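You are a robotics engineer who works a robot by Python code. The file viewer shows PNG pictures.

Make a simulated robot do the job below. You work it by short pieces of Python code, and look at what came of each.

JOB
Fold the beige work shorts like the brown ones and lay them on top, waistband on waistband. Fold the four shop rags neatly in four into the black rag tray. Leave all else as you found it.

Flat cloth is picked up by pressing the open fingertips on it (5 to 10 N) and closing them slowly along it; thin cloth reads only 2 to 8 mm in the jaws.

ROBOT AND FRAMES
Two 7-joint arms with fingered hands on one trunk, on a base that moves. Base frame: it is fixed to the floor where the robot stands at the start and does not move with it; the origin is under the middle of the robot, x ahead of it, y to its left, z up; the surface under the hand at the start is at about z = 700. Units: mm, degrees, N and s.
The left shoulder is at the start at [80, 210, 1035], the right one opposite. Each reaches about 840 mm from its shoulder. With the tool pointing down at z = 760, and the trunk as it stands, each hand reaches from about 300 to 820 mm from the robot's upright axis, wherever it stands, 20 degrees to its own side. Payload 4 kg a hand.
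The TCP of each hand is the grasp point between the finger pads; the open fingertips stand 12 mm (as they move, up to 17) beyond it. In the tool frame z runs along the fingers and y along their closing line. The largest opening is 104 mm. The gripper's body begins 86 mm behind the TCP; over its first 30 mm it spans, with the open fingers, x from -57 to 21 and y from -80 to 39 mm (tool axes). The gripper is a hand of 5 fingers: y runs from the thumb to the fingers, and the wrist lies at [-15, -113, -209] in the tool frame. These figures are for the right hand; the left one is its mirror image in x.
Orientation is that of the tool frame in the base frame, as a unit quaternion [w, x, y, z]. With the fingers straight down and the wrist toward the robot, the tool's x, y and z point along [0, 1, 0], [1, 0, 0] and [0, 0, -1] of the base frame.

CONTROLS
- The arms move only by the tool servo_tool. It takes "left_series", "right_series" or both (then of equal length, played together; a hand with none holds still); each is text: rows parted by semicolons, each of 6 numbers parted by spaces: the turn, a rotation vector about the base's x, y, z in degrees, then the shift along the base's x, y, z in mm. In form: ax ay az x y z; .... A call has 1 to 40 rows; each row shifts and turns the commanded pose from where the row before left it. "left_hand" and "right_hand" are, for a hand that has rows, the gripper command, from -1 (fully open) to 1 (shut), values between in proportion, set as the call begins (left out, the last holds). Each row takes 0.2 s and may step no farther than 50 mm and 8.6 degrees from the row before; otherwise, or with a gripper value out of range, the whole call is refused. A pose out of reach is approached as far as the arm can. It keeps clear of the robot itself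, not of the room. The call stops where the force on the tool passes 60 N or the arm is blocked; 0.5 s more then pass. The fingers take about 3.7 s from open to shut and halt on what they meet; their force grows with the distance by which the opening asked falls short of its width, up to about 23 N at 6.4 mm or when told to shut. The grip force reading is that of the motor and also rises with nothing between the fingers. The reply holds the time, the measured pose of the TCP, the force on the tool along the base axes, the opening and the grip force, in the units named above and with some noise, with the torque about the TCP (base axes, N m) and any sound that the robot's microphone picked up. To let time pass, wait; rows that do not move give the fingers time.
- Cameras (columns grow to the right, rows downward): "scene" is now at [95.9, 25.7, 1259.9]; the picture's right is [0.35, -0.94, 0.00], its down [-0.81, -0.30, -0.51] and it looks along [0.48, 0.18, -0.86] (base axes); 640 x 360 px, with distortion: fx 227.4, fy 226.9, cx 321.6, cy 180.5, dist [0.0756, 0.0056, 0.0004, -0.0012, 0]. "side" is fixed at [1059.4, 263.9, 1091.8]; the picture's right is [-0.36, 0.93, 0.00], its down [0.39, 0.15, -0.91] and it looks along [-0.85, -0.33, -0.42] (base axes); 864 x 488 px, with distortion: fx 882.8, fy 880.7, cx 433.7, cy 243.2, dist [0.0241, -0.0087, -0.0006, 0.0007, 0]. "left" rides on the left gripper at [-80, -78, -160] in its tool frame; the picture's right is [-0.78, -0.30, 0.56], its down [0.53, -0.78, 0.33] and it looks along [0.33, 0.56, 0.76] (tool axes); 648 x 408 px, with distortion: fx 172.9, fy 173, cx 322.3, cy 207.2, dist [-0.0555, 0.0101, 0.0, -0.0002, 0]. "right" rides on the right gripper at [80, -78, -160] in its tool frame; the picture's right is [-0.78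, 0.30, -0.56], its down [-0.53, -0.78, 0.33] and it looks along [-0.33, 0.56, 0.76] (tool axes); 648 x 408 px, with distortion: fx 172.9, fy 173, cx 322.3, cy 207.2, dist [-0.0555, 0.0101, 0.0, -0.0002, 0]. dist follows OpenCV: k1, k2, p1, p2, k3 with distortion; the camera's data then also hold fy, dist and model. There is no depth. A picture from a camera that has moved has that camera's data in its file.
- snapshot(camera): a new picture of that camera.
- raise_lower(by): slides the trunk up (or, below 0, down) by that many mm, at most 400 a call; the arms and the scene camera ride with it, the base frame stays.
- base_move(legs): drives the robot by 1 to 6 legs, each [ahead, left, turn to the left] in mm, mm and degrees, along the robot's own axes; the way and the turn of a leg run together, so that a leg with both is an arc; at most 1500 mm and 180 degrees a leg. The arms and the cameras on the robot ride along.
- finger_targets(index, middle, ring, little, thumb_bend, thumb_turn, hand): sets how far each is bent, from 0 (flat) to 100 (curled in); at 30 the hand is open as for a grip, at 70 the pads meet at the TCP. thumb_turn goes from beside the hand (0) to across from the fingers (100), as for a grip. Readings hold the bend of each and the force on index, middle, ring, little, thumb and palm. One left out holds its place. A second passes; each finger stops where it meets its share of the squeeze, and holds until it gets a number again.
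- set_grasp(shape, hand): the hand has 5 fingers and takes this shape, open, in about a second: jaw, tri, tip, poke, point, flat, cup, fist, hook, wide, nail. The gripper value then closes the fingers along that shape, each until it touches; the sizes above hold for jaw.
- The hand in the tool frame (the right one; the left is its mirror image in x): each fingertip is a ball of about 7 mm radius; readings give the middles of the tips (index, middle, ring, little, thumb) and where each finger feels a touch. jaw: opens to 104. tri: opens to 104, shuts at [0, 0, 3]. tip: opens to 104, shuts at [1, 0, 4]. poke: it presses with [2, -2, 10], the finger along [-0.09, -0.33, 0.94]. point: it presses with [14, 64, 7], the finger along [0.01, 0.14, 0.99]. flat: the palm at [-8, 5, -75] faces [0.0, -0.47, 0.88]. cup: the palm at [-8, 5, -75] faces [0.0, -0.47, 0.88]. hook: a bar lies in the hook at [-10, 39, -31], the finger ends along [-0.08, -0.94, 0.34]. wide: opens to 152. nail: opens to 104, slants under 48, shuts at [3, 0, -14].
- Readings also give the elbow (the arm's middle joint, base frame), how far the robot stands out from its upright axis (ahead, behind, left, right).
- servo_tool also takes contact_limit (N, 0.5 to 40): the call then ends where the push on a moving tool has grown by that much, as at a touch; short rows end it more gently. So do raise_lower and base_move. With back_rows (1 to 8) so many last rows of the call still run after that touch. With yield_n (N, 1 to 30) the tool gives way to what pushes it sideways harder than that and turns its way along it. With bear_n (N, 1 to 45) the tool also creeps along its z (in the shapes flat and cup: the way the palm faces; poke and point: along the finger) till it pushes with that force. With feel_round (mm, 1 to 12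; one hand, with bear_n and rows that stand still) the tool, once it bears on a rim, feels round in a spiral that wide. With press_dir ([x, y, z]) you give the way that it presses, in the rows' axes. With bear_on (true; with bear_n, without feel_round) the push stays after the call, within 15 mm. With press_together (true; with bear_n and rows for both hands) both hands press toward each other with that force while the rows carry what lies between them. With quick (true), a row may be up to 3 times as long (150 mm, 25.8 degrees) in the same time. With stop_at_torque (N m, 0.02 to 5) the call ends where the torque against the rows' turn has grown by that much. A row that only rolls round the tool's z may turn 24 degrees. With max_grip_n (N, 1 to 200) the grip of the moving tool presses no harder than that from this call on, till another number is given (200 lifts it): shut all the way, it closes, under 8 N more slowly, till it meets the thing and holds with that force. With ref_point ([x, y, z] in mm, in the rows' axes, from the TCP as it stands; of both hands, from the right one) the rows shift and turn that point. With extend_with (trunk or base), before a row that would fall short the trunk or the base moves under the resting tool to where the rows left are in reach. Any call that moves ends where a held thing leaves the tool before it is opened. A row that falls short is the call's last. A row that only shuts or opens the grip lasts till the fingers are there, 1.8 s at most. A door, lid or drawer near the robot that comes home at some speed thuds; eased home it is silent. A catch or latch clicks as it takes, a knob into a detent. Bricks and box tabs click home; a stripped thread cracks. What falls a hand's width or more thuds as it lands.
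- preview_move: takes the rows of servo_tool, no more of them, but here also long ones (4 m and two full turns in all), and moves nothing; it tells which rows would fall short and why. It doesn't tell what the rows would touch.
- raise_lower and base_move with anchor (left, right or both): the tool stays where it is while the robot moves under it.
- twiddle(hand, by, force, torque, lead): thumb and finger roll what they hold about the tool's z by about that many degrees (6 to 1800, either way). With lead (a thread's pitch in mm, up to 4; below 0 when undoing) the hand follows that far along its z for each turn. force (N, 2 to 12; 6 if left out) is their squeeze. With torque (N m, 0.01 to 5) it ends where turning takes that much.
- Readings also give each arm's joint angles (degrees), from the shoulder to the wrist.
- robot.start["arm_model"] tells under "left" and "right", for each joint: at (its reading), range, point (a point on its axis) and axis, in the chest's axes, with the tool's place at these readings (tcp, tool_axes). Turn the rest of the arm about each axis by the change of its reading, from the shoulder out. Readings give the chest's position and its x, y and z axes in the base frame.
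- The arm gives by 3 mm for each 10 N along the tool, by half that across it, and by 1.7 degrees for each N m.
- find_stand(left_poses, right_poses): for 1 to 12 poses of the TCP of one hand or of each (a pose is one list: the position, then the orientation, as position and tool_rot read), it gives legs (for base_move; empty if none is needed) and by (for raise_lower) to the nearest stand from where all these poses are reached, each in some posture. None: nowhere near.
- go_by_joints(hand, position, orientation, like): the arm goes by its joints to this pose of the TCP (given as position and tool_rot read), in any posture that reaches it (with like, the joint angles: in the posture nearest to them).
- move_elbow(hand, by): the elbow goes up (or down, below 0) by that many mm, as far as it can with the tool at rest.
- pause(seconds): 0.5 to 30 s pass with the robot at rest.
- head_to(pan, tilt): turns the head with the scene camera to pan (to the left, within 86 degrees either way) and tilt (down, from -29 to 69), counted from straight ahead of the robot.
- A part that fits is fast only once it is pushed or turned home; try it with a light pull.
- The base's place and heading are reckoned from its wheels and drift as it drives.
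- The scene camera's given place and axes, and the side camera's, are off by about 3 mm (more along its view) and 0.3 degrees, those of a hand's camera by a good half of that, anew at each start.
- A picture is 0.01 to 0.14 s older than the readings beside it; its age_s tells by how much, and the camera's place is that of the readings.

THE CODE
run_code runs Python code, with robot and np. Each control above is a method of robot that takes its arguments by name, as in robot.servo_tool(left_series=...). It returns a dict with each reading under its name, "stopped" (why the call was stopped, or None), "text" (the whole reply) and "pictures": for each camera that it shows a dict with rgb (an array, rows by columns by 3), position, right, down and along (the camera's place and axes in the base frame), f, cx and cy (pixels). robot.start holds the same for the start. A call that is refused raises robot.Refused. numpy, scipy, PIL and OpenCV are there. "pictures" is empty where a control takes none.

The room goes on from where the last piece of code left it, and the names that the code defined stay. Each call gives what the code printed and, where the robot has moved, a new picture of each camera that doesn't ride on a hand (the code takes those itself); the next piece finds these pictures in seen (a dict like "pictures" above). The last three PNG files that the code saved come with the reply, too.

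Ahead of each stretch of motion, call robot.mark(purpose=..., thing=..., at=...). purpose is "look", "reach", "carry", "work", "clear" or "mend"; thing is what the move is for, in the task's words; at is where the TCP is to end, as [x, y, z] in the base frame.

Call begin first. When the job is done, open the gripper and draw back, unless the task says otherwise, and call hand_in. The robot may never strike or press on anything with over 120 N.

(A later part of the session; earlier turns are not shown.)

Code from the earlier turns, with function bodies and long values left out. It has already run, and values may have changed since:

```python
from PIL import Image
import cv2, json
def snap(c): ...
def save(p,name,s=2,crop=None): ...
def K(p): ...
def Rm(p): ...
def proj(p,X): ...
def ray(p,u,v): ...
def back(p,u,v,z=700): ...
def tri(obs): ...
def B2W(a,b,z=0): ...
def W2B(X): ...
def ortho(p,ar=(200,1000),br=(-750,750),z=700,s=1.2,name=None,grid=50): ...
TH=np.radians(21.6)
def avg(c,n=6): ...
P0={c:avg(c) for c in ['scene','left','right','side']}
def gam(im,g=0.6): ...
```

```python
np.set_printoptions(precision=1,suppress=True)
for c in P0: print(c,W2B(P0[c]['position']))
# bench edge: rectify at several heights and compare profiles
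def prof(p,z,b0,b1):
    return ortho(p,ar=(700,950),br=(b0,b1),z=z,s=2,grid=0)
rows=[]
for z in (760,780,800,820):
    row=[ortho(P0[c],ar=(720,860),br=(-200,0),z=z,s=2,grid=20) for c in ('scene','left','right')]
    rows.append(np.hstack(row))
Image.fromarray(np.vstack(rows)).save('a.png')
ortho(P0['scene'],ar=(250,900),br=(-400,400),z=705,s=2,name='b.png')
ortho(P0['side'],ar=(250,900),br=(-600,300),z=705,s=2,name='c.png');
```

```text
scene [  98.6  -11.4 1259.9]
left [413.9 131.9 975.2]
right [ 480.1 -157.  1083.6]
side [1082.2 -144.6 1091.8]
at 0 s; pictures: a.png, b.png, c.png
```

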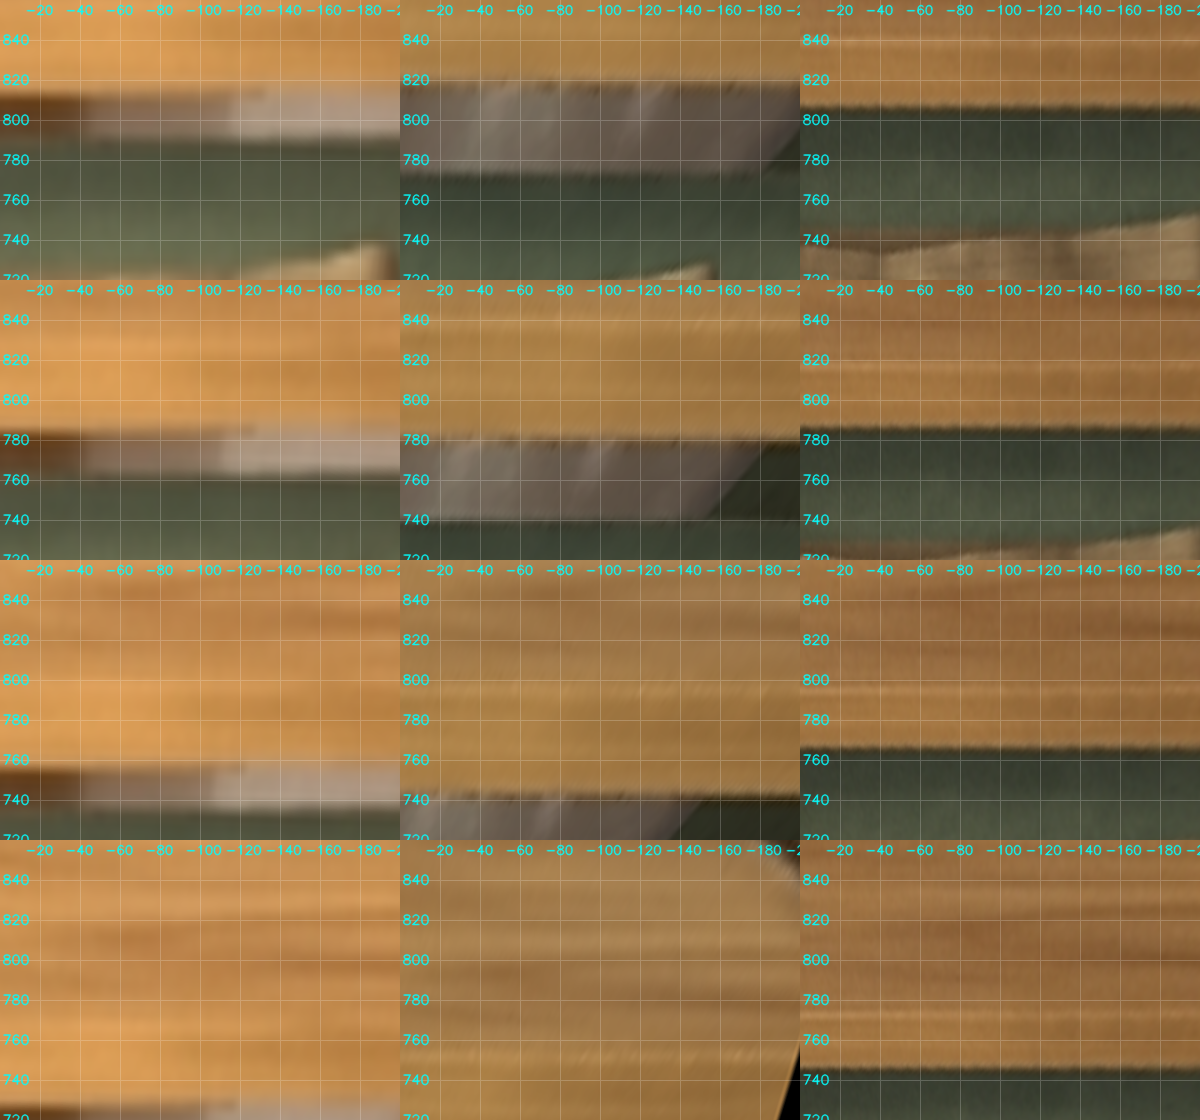

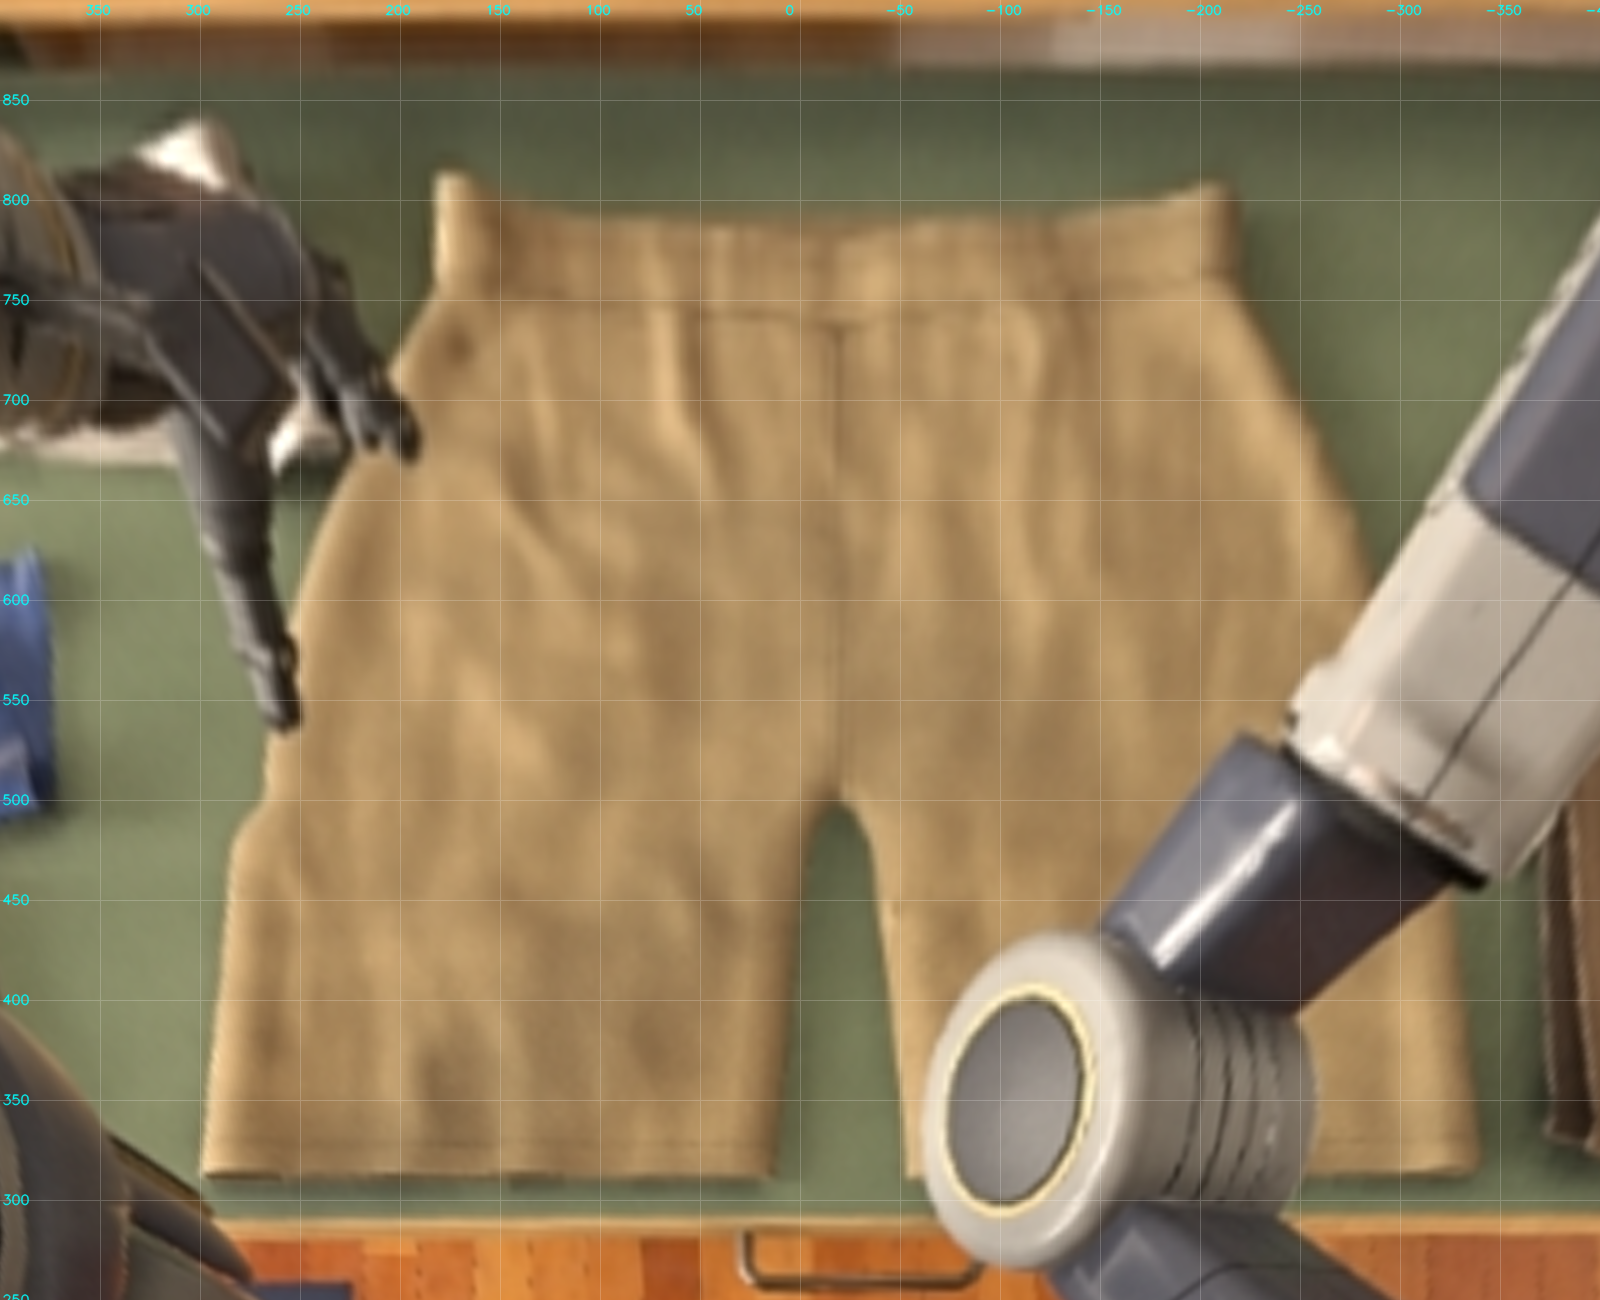

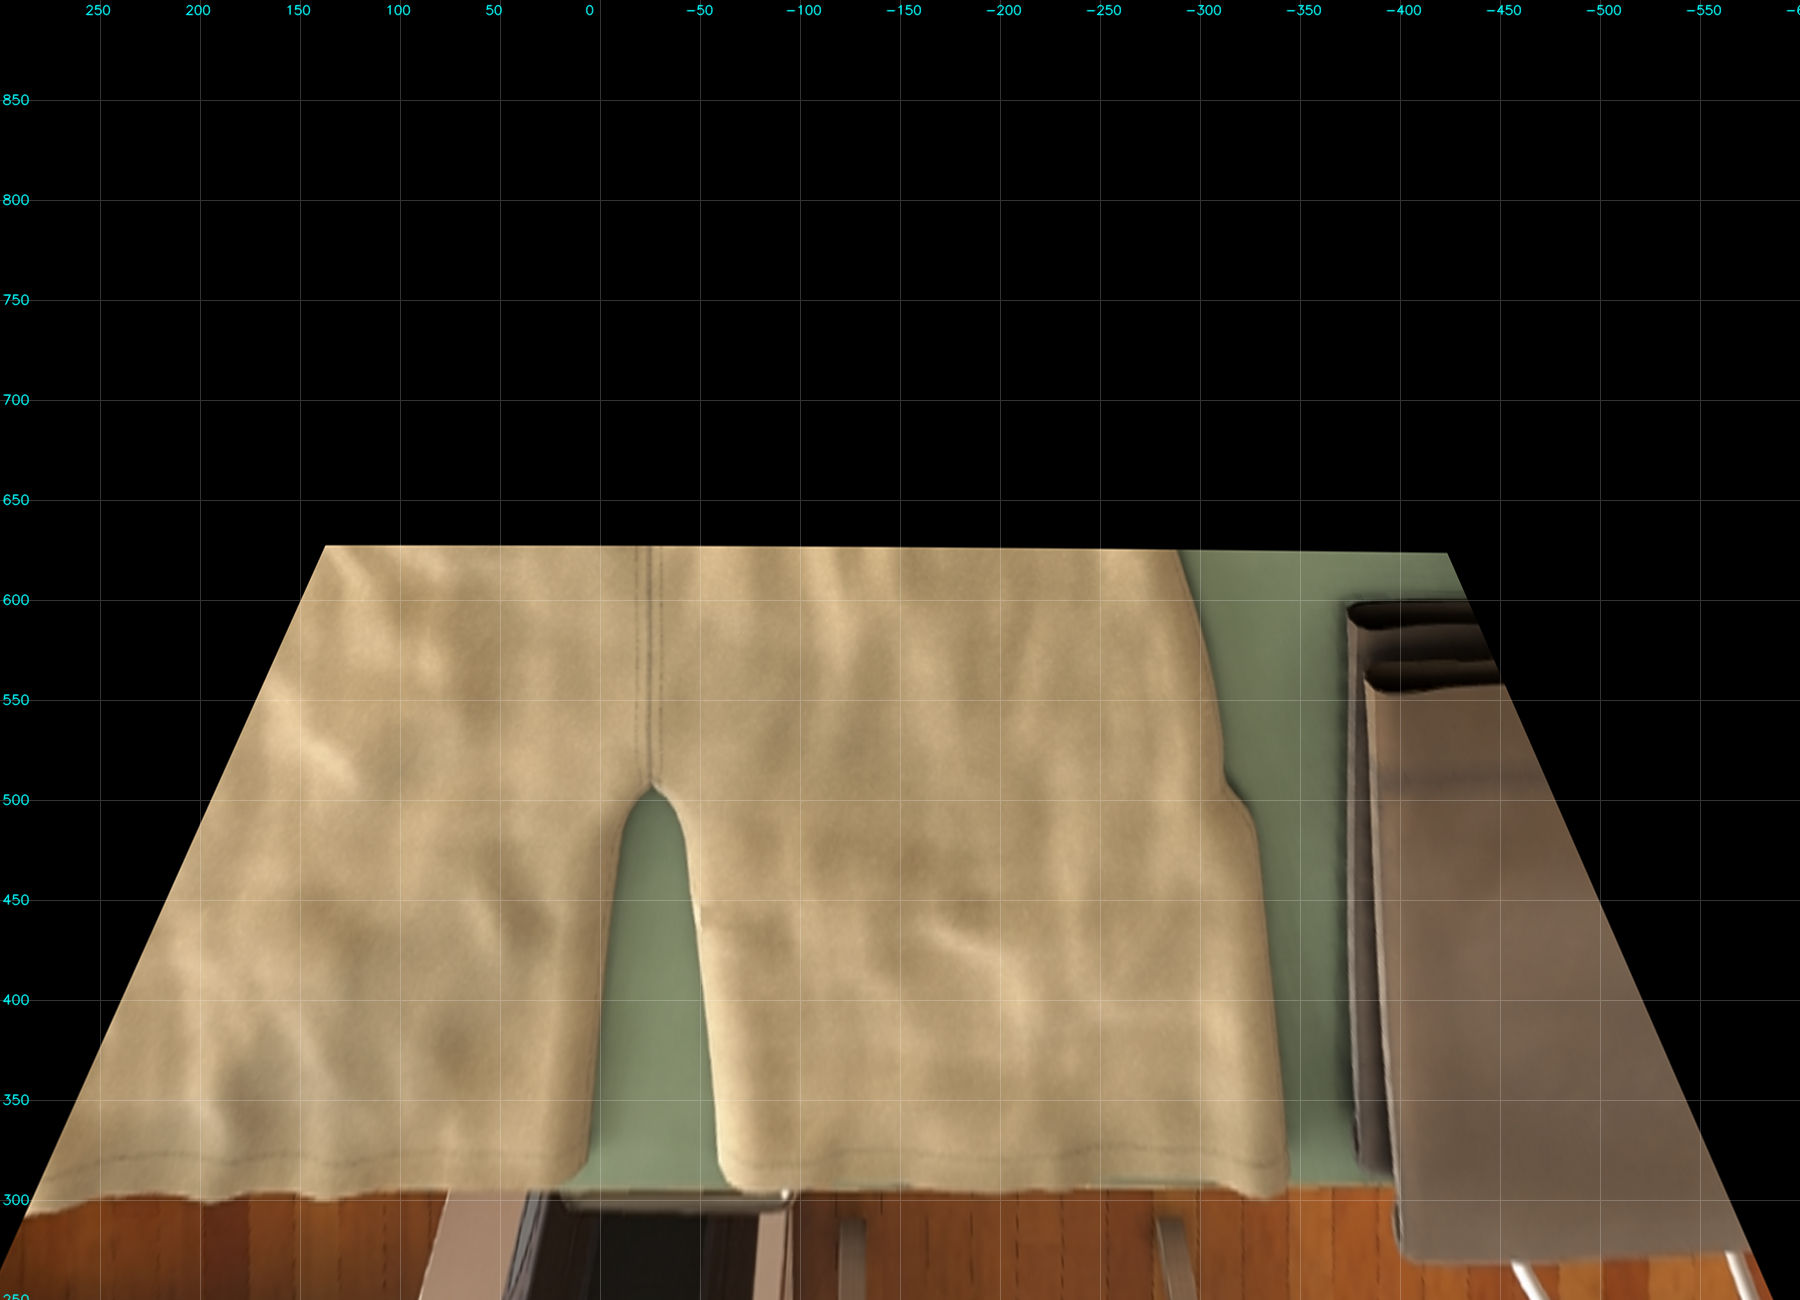

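```python
import time,datetime
save(gam(P0['scene']['rgb'],0.8),'a.png',4,(240,200,640,360))
save(gam(P0['side']['rgb'],0.8),'b.png',2)
save(gam(P0['right']['rgb'],0.8),'c.png',5,(180,300,480,408))
print(robot.start['text'])
print([m for m in dir(robot) if not m.startswith('_')])
```

```text
time_s: 0.0
left_position: [413.4, 354.6, 814.1]
left_tool_rot: [0.0, 0.707, 0.707, -0.001]
left_wrist_force: [0.0, 0.0, 0.0]
left_torque: [0.0, 0.0, 0.0]
left_gripper_width: 103.7
left_gripper_force: 0.0
left_shape: jaw
left_bend: [30.0, 30.0, 30.0, 30.0, 30.0, 97.0]
left_finger forces: [0.0, 0.0, 0.0, 0.1, 0.0, 0.1]
left_fingertips: [[-5.1, 57.8, 3.1], [10.7, 58.6, 4.1], [28.4, 59.5, -0.7], [43.2, 56.8, -19.1], [-0.2, -59.0, 2.0]]
left_joint angles: [81.0, 42.6, -55.0, 119.1, 47.1, -97.3, 4.3]
left_elbow: [94.0, 405.0, 806.0]
right_position: [582.0, -49.7, 922.7]
right_tool_rot: [-0.001, 0.707, 0.707, -0.001]
right_wrist_force: [0.0, 0.0, 0.0]
right_torque: [0.0, 0.0, 0.0]
right_gripper_width: 103.7
right_gripper_force: 0.1
right_shape: jaw
right_bend: [30.0, 30.0, 30.0, 30.0, 30.0, 97.0]
right_finger forces: [0.0, 0.0, 0.0, 0.1, 0.0, 0.0]
right_fingertips: [[5.3, 57.6, 3.1], [-11.1, 59.3, 4.3], [-28.3, 58.1, -0.4], [-43.2, 57.2, -18.8], [0.2, -58.8, 2.0]]
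right_joint angles: [-44.5, 69.5, 36.9, 82.8, -44.6, -97.8, -8.5]
right_elbow: [268.0, -8.0, 915.0]
trunk travel left (down, up): [-410.0, 430.0]
robot x, y, heading: [2.0, 0.5, 0.2]
stands out: [660.0, 270.0, 480.0, 300.0]
chest position: [2.4, 1.5, 1034.8]
chest axes: [[1.0, 0.0, -0.0023], [0.0, 1.0, -0.0014], [0.0023, 0.0014, 1.0]]
head pan, tilt: [20.7, 59.3]
['Refused', 'start']
at 0 s; pictures: a.png, b.png, c.png
```

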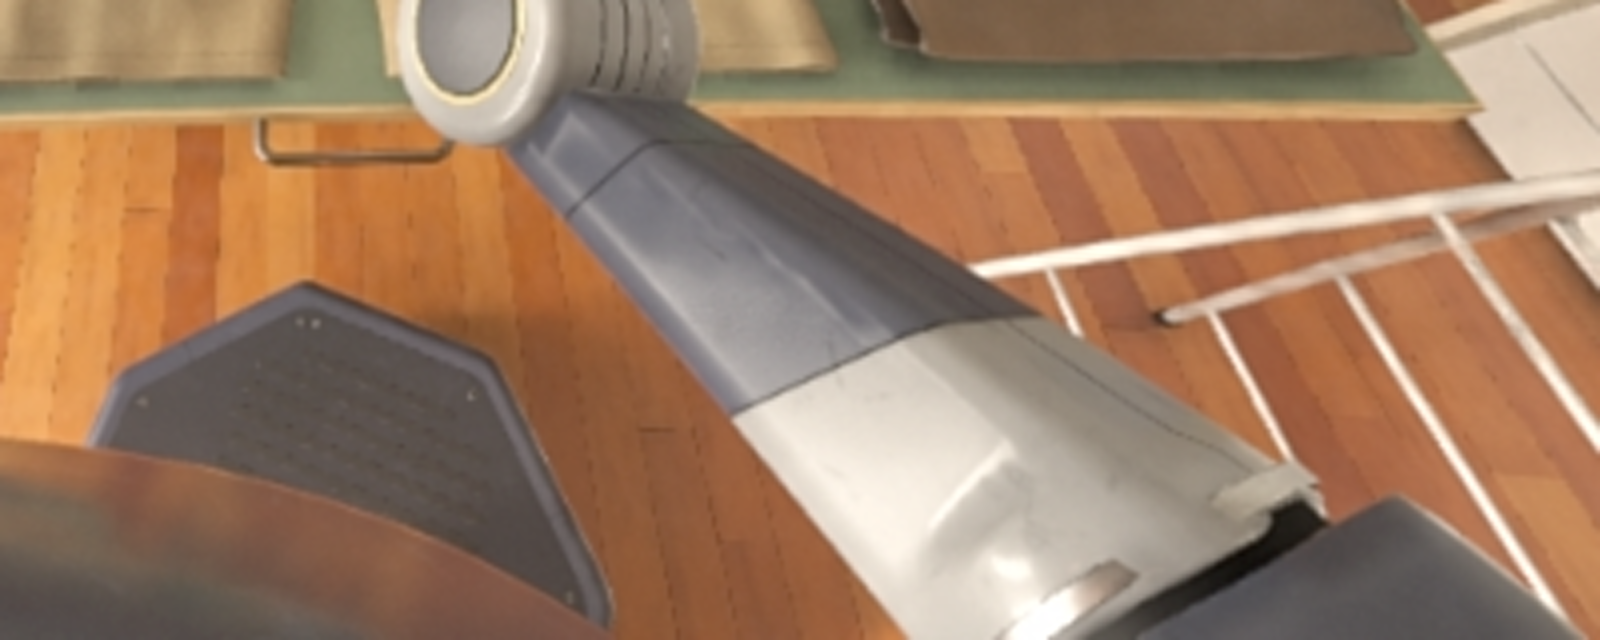

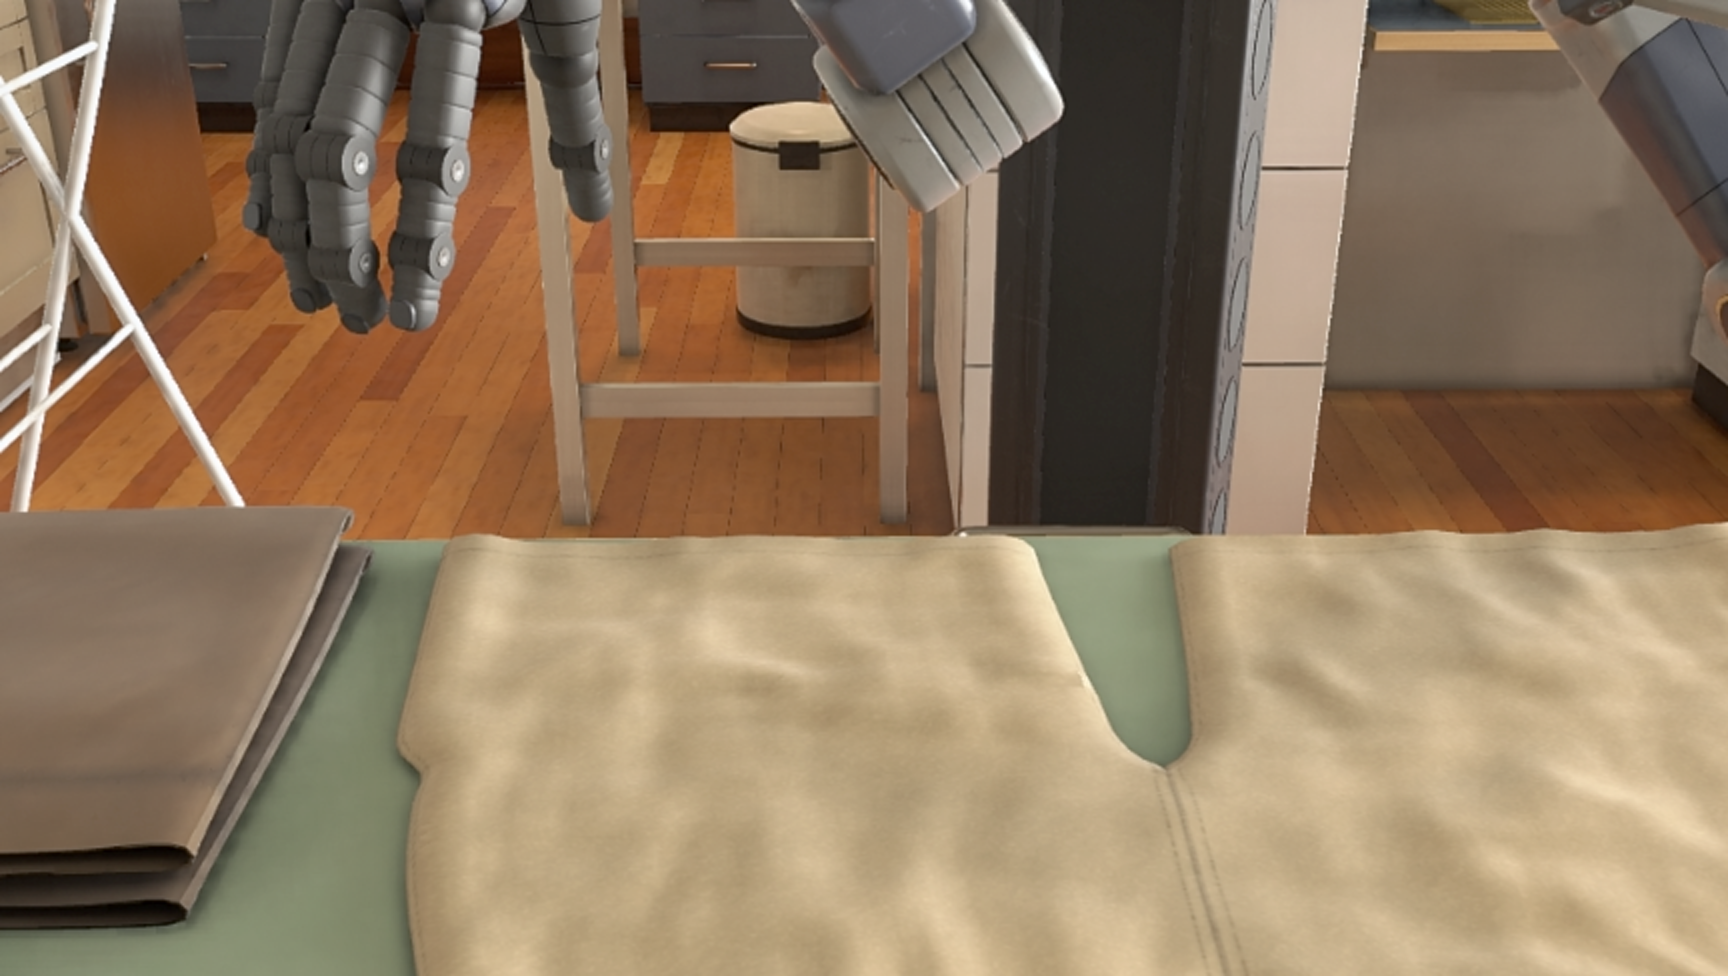

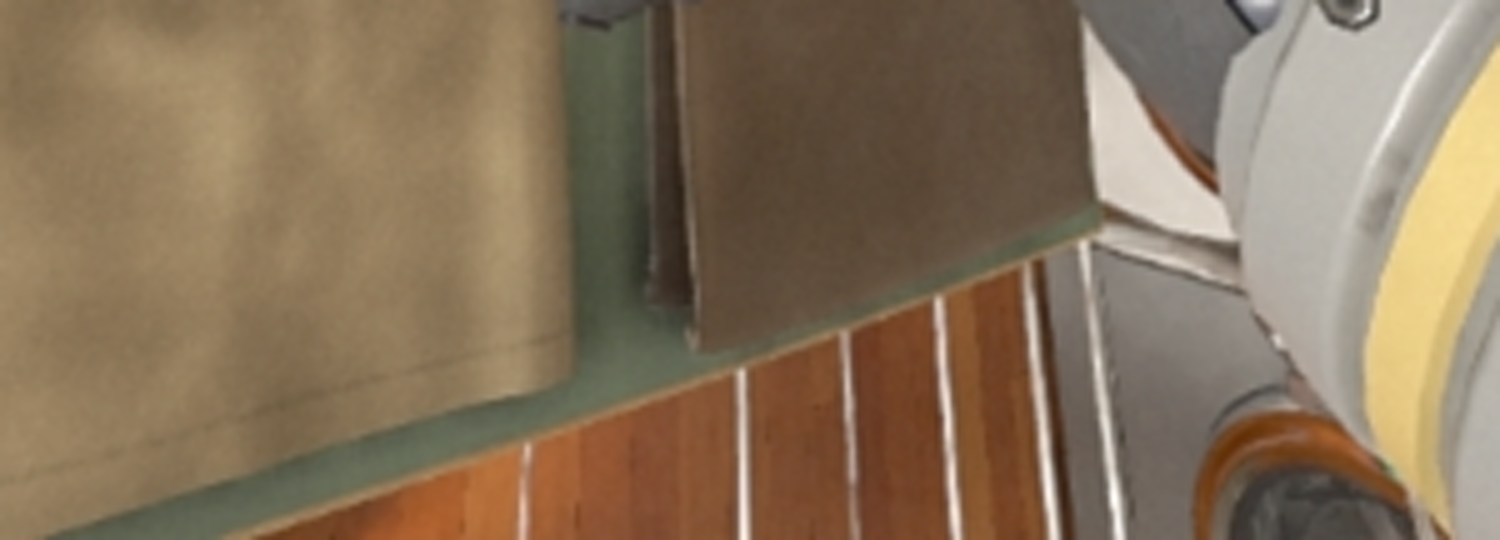

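```python
print(W2B(back(P0['scene'],530.5,279.5,0)))
for uv in [(310,282),(490,355),(610,605),(120,380),(85,440)]:
    print([W2B(back(P0['scene'],240+uv[0]/4,200+uv[1]/4,z)) for z in (200,300)])
print('stool',W2B(back(P0['side'],288,262,0)),W2B(back(P0['side'],447,261,0)))
t=time.time()
robot.mark(purpose='look',thing='drying rack beside the robot',at=[582,-50,923])
r=robot.head_to(pan=-60,tilt=50)
print(time.time()-t)
P1=avg('scene',3)
save(P1,'a.png',3)
```

```text
[  268.4 -1028.      0. ]
[array([269.,   3., 200.]), array([252.9,   1.7, 300. ])]
[array([ 196.9, -184. ,  200. ]), array([ 187.6, -167.7,  300. ])]
[array([  -1.2, -268.3,  200. ]), array([   8.2, -244.1,  300. ])]
[array([181.1, 197.8, 200. ]), array([173.3, 178.1, 300. ])]
[array([130.6, 226.1, 200. ]), array([127.6, 203.7, 300. ])]
stool [-1151.2  -537.8     0. ] [-1154.4   -90.6     0. ]
1.3077571392059326
at 2 s; pictures: scene, side, a.png
```

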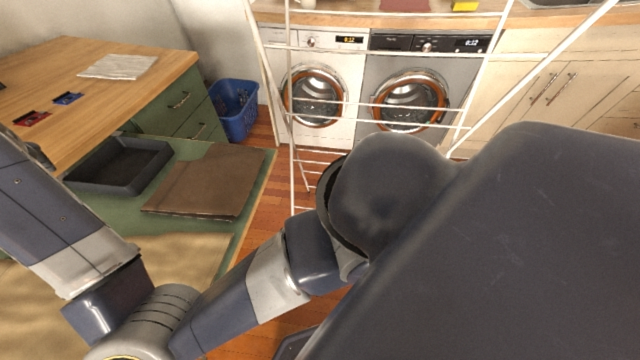

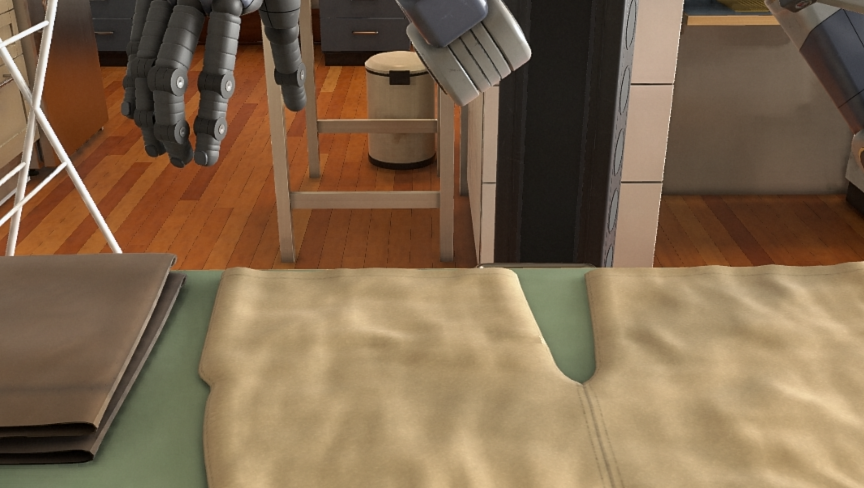

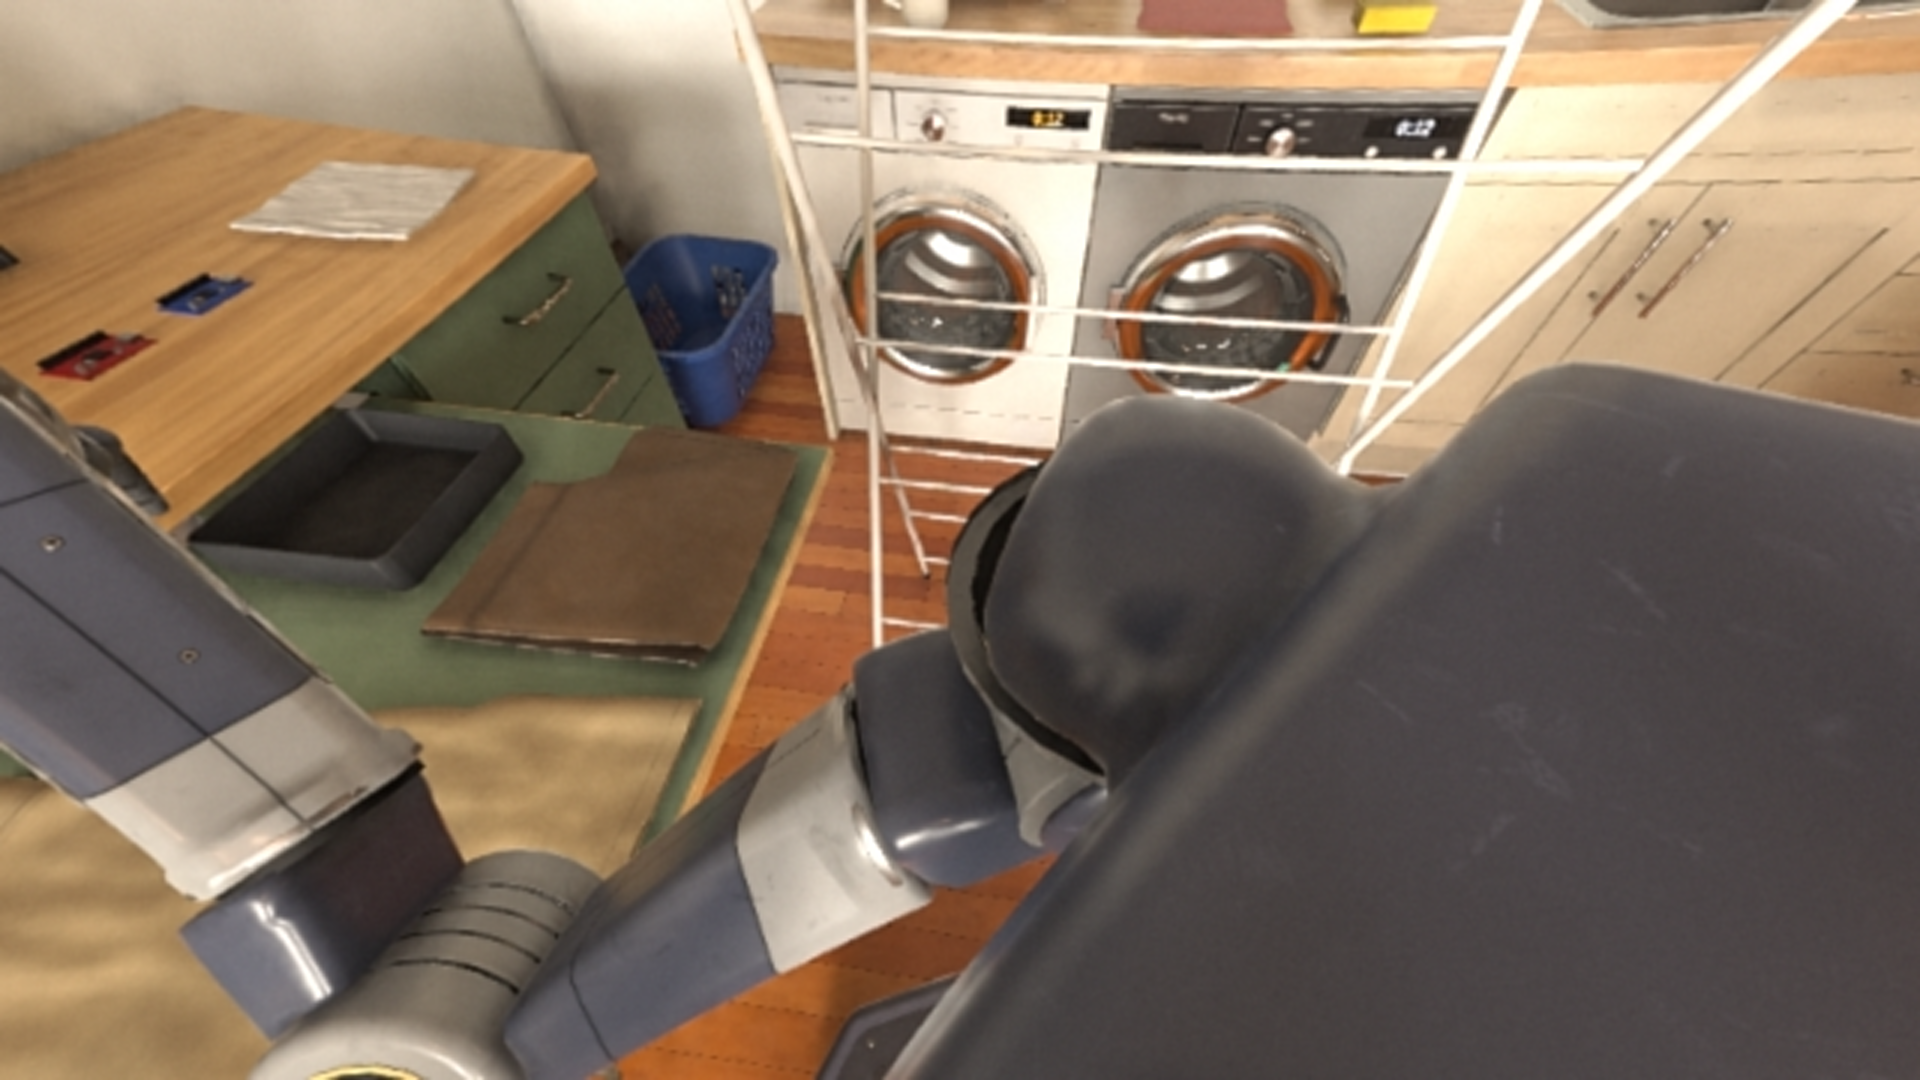

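```python
def hit_a(p,u,v,a):
    d=W2B(ray(p,u,v));o=W2B(p['position'])
    return o+d*(a-o[0])/d[0]
print(W2B(P1['position']))
print('foot',W2B(back(P1,926/3,575/3,0)))
for uv in [(878,640),(872,400),(865,150),(860,0),(926,575),(870,400),(830,290),(790,140),(735,0)]:
    print(uv,hit_a(P1,uv[0]/3,uv[1]/3,268))
# back end frame via side camera
for uv in [(240,500),(70,210),(0,90),(20,510),(100,0)]:
    print('side',uv,[hit_a(P0['side'],uv[0]/2,uv[1]/2,a) for a in (-300,-400,-500)])
for uv in [(1345,470),(1410,385),(1645,162),(1850,0),(1355,440),(1395,330),(1510,42)]:
    print(uv,[hit_a(P1,uv[0]/3,uv[1]/3,a) for a in (-300,-400,-500)])
save(gam(P1['rgb'],0.6),'a.png',7,(50,115,290,245))
ortho({**P1,'rgb':gam(P1['rgb'])},ar=(250,900),br=(-750,-250),z=700,s=2,name='b.png')
ortho({**P1,'rgb':gam(P1['rgb'])},ar=(250,900),br=(-750,-250),z=725,s=2,name='c.png');
```

```text
[  42.6  -86.7 1271.9]
foot [  271.  -1028.8     0. ]
(878, 640) [ 268.  -655.4  311.3]
(872, 400) [ 268.  -783.4  701.4]
(865, 150) [ 268.  -874.8  964.6]
(860, 0) [ 268.  -914.8 1078.9]
(926, 575) [  268.  -1016.5    16.6]
(870, 400) [ 268.  -775.1  707.8]
(830, 290) [ 268.  -695.9  905.4]
(790, 140) [ 268.  -663.8 1049.5]
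(735, 0) [ 268.  -616.  1143.9]
side (240, 500) [array([-300. , -675. ,  440.2]), array([-400. , -713.4,  393. ]), array([-500. , -751.8,  345.9])]
side (70, 210) [array([-300. , -771.2,  697.1]), array([-400. , -816.5,  668.6]), array([-500. , -861.9,  640. ])]
side (0, 90) [array([-300. , -806.5,  792.6]), array([-400. , -854.4,  771. ]), array([-500. , -902.3,  749.3])]
side (20, 510) [array([-300. , -864.4,  431.2]), array([-400. , -916.5,  383.4]), array([-500. , -968.5,  335.6])]
side (100, 0) [array([-300. , -717.1,  861. ]), array([-400. , -758.5,  844.3]), array([-500. , -800. ,  827.6])]
(1345, 470) [array([-300. , -712.2,  722.2]), array([-400. , -894.8,  561.7]), array([ -500. , -1077.4,   401.3])]
(1410, 385) [array([-300. , -693.4,  852.4]), array([-400. , -870.5,  729.9]), array([ -500. , -1047.6,   607.5])]
(1645, 162) [array([-300. , -611.9, 1075.6]), array([-400. , -765.2, 1018.3]), array([-500. , -918.5,  961. ])]
(1850, 0) [array([-300. , -566.6, 1157.5]), array([-400. , -706.7, 1124.2]), array([-500. , -846.8, 1090.8])]
(1355, 440) [array([-300. , -727.1,  753.7]), array([-400. , -914.1,  602.5]), array([ -500. , -1101.1,   451.2])]
(1395, 330) [array([-300. , -772.4,  861.4]), array([-400. , -972.5,  741.6]), array([ -500. , -1172.7,   621.8])]
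(1510, 42) [array([-300. , -853.9, 1073.1]), array([ -400. , -1077.9,  1015. ]), array([ -500. , -1301.8,   957. ])]
at 2 s; pictures: a.png, b.png, c.png
```

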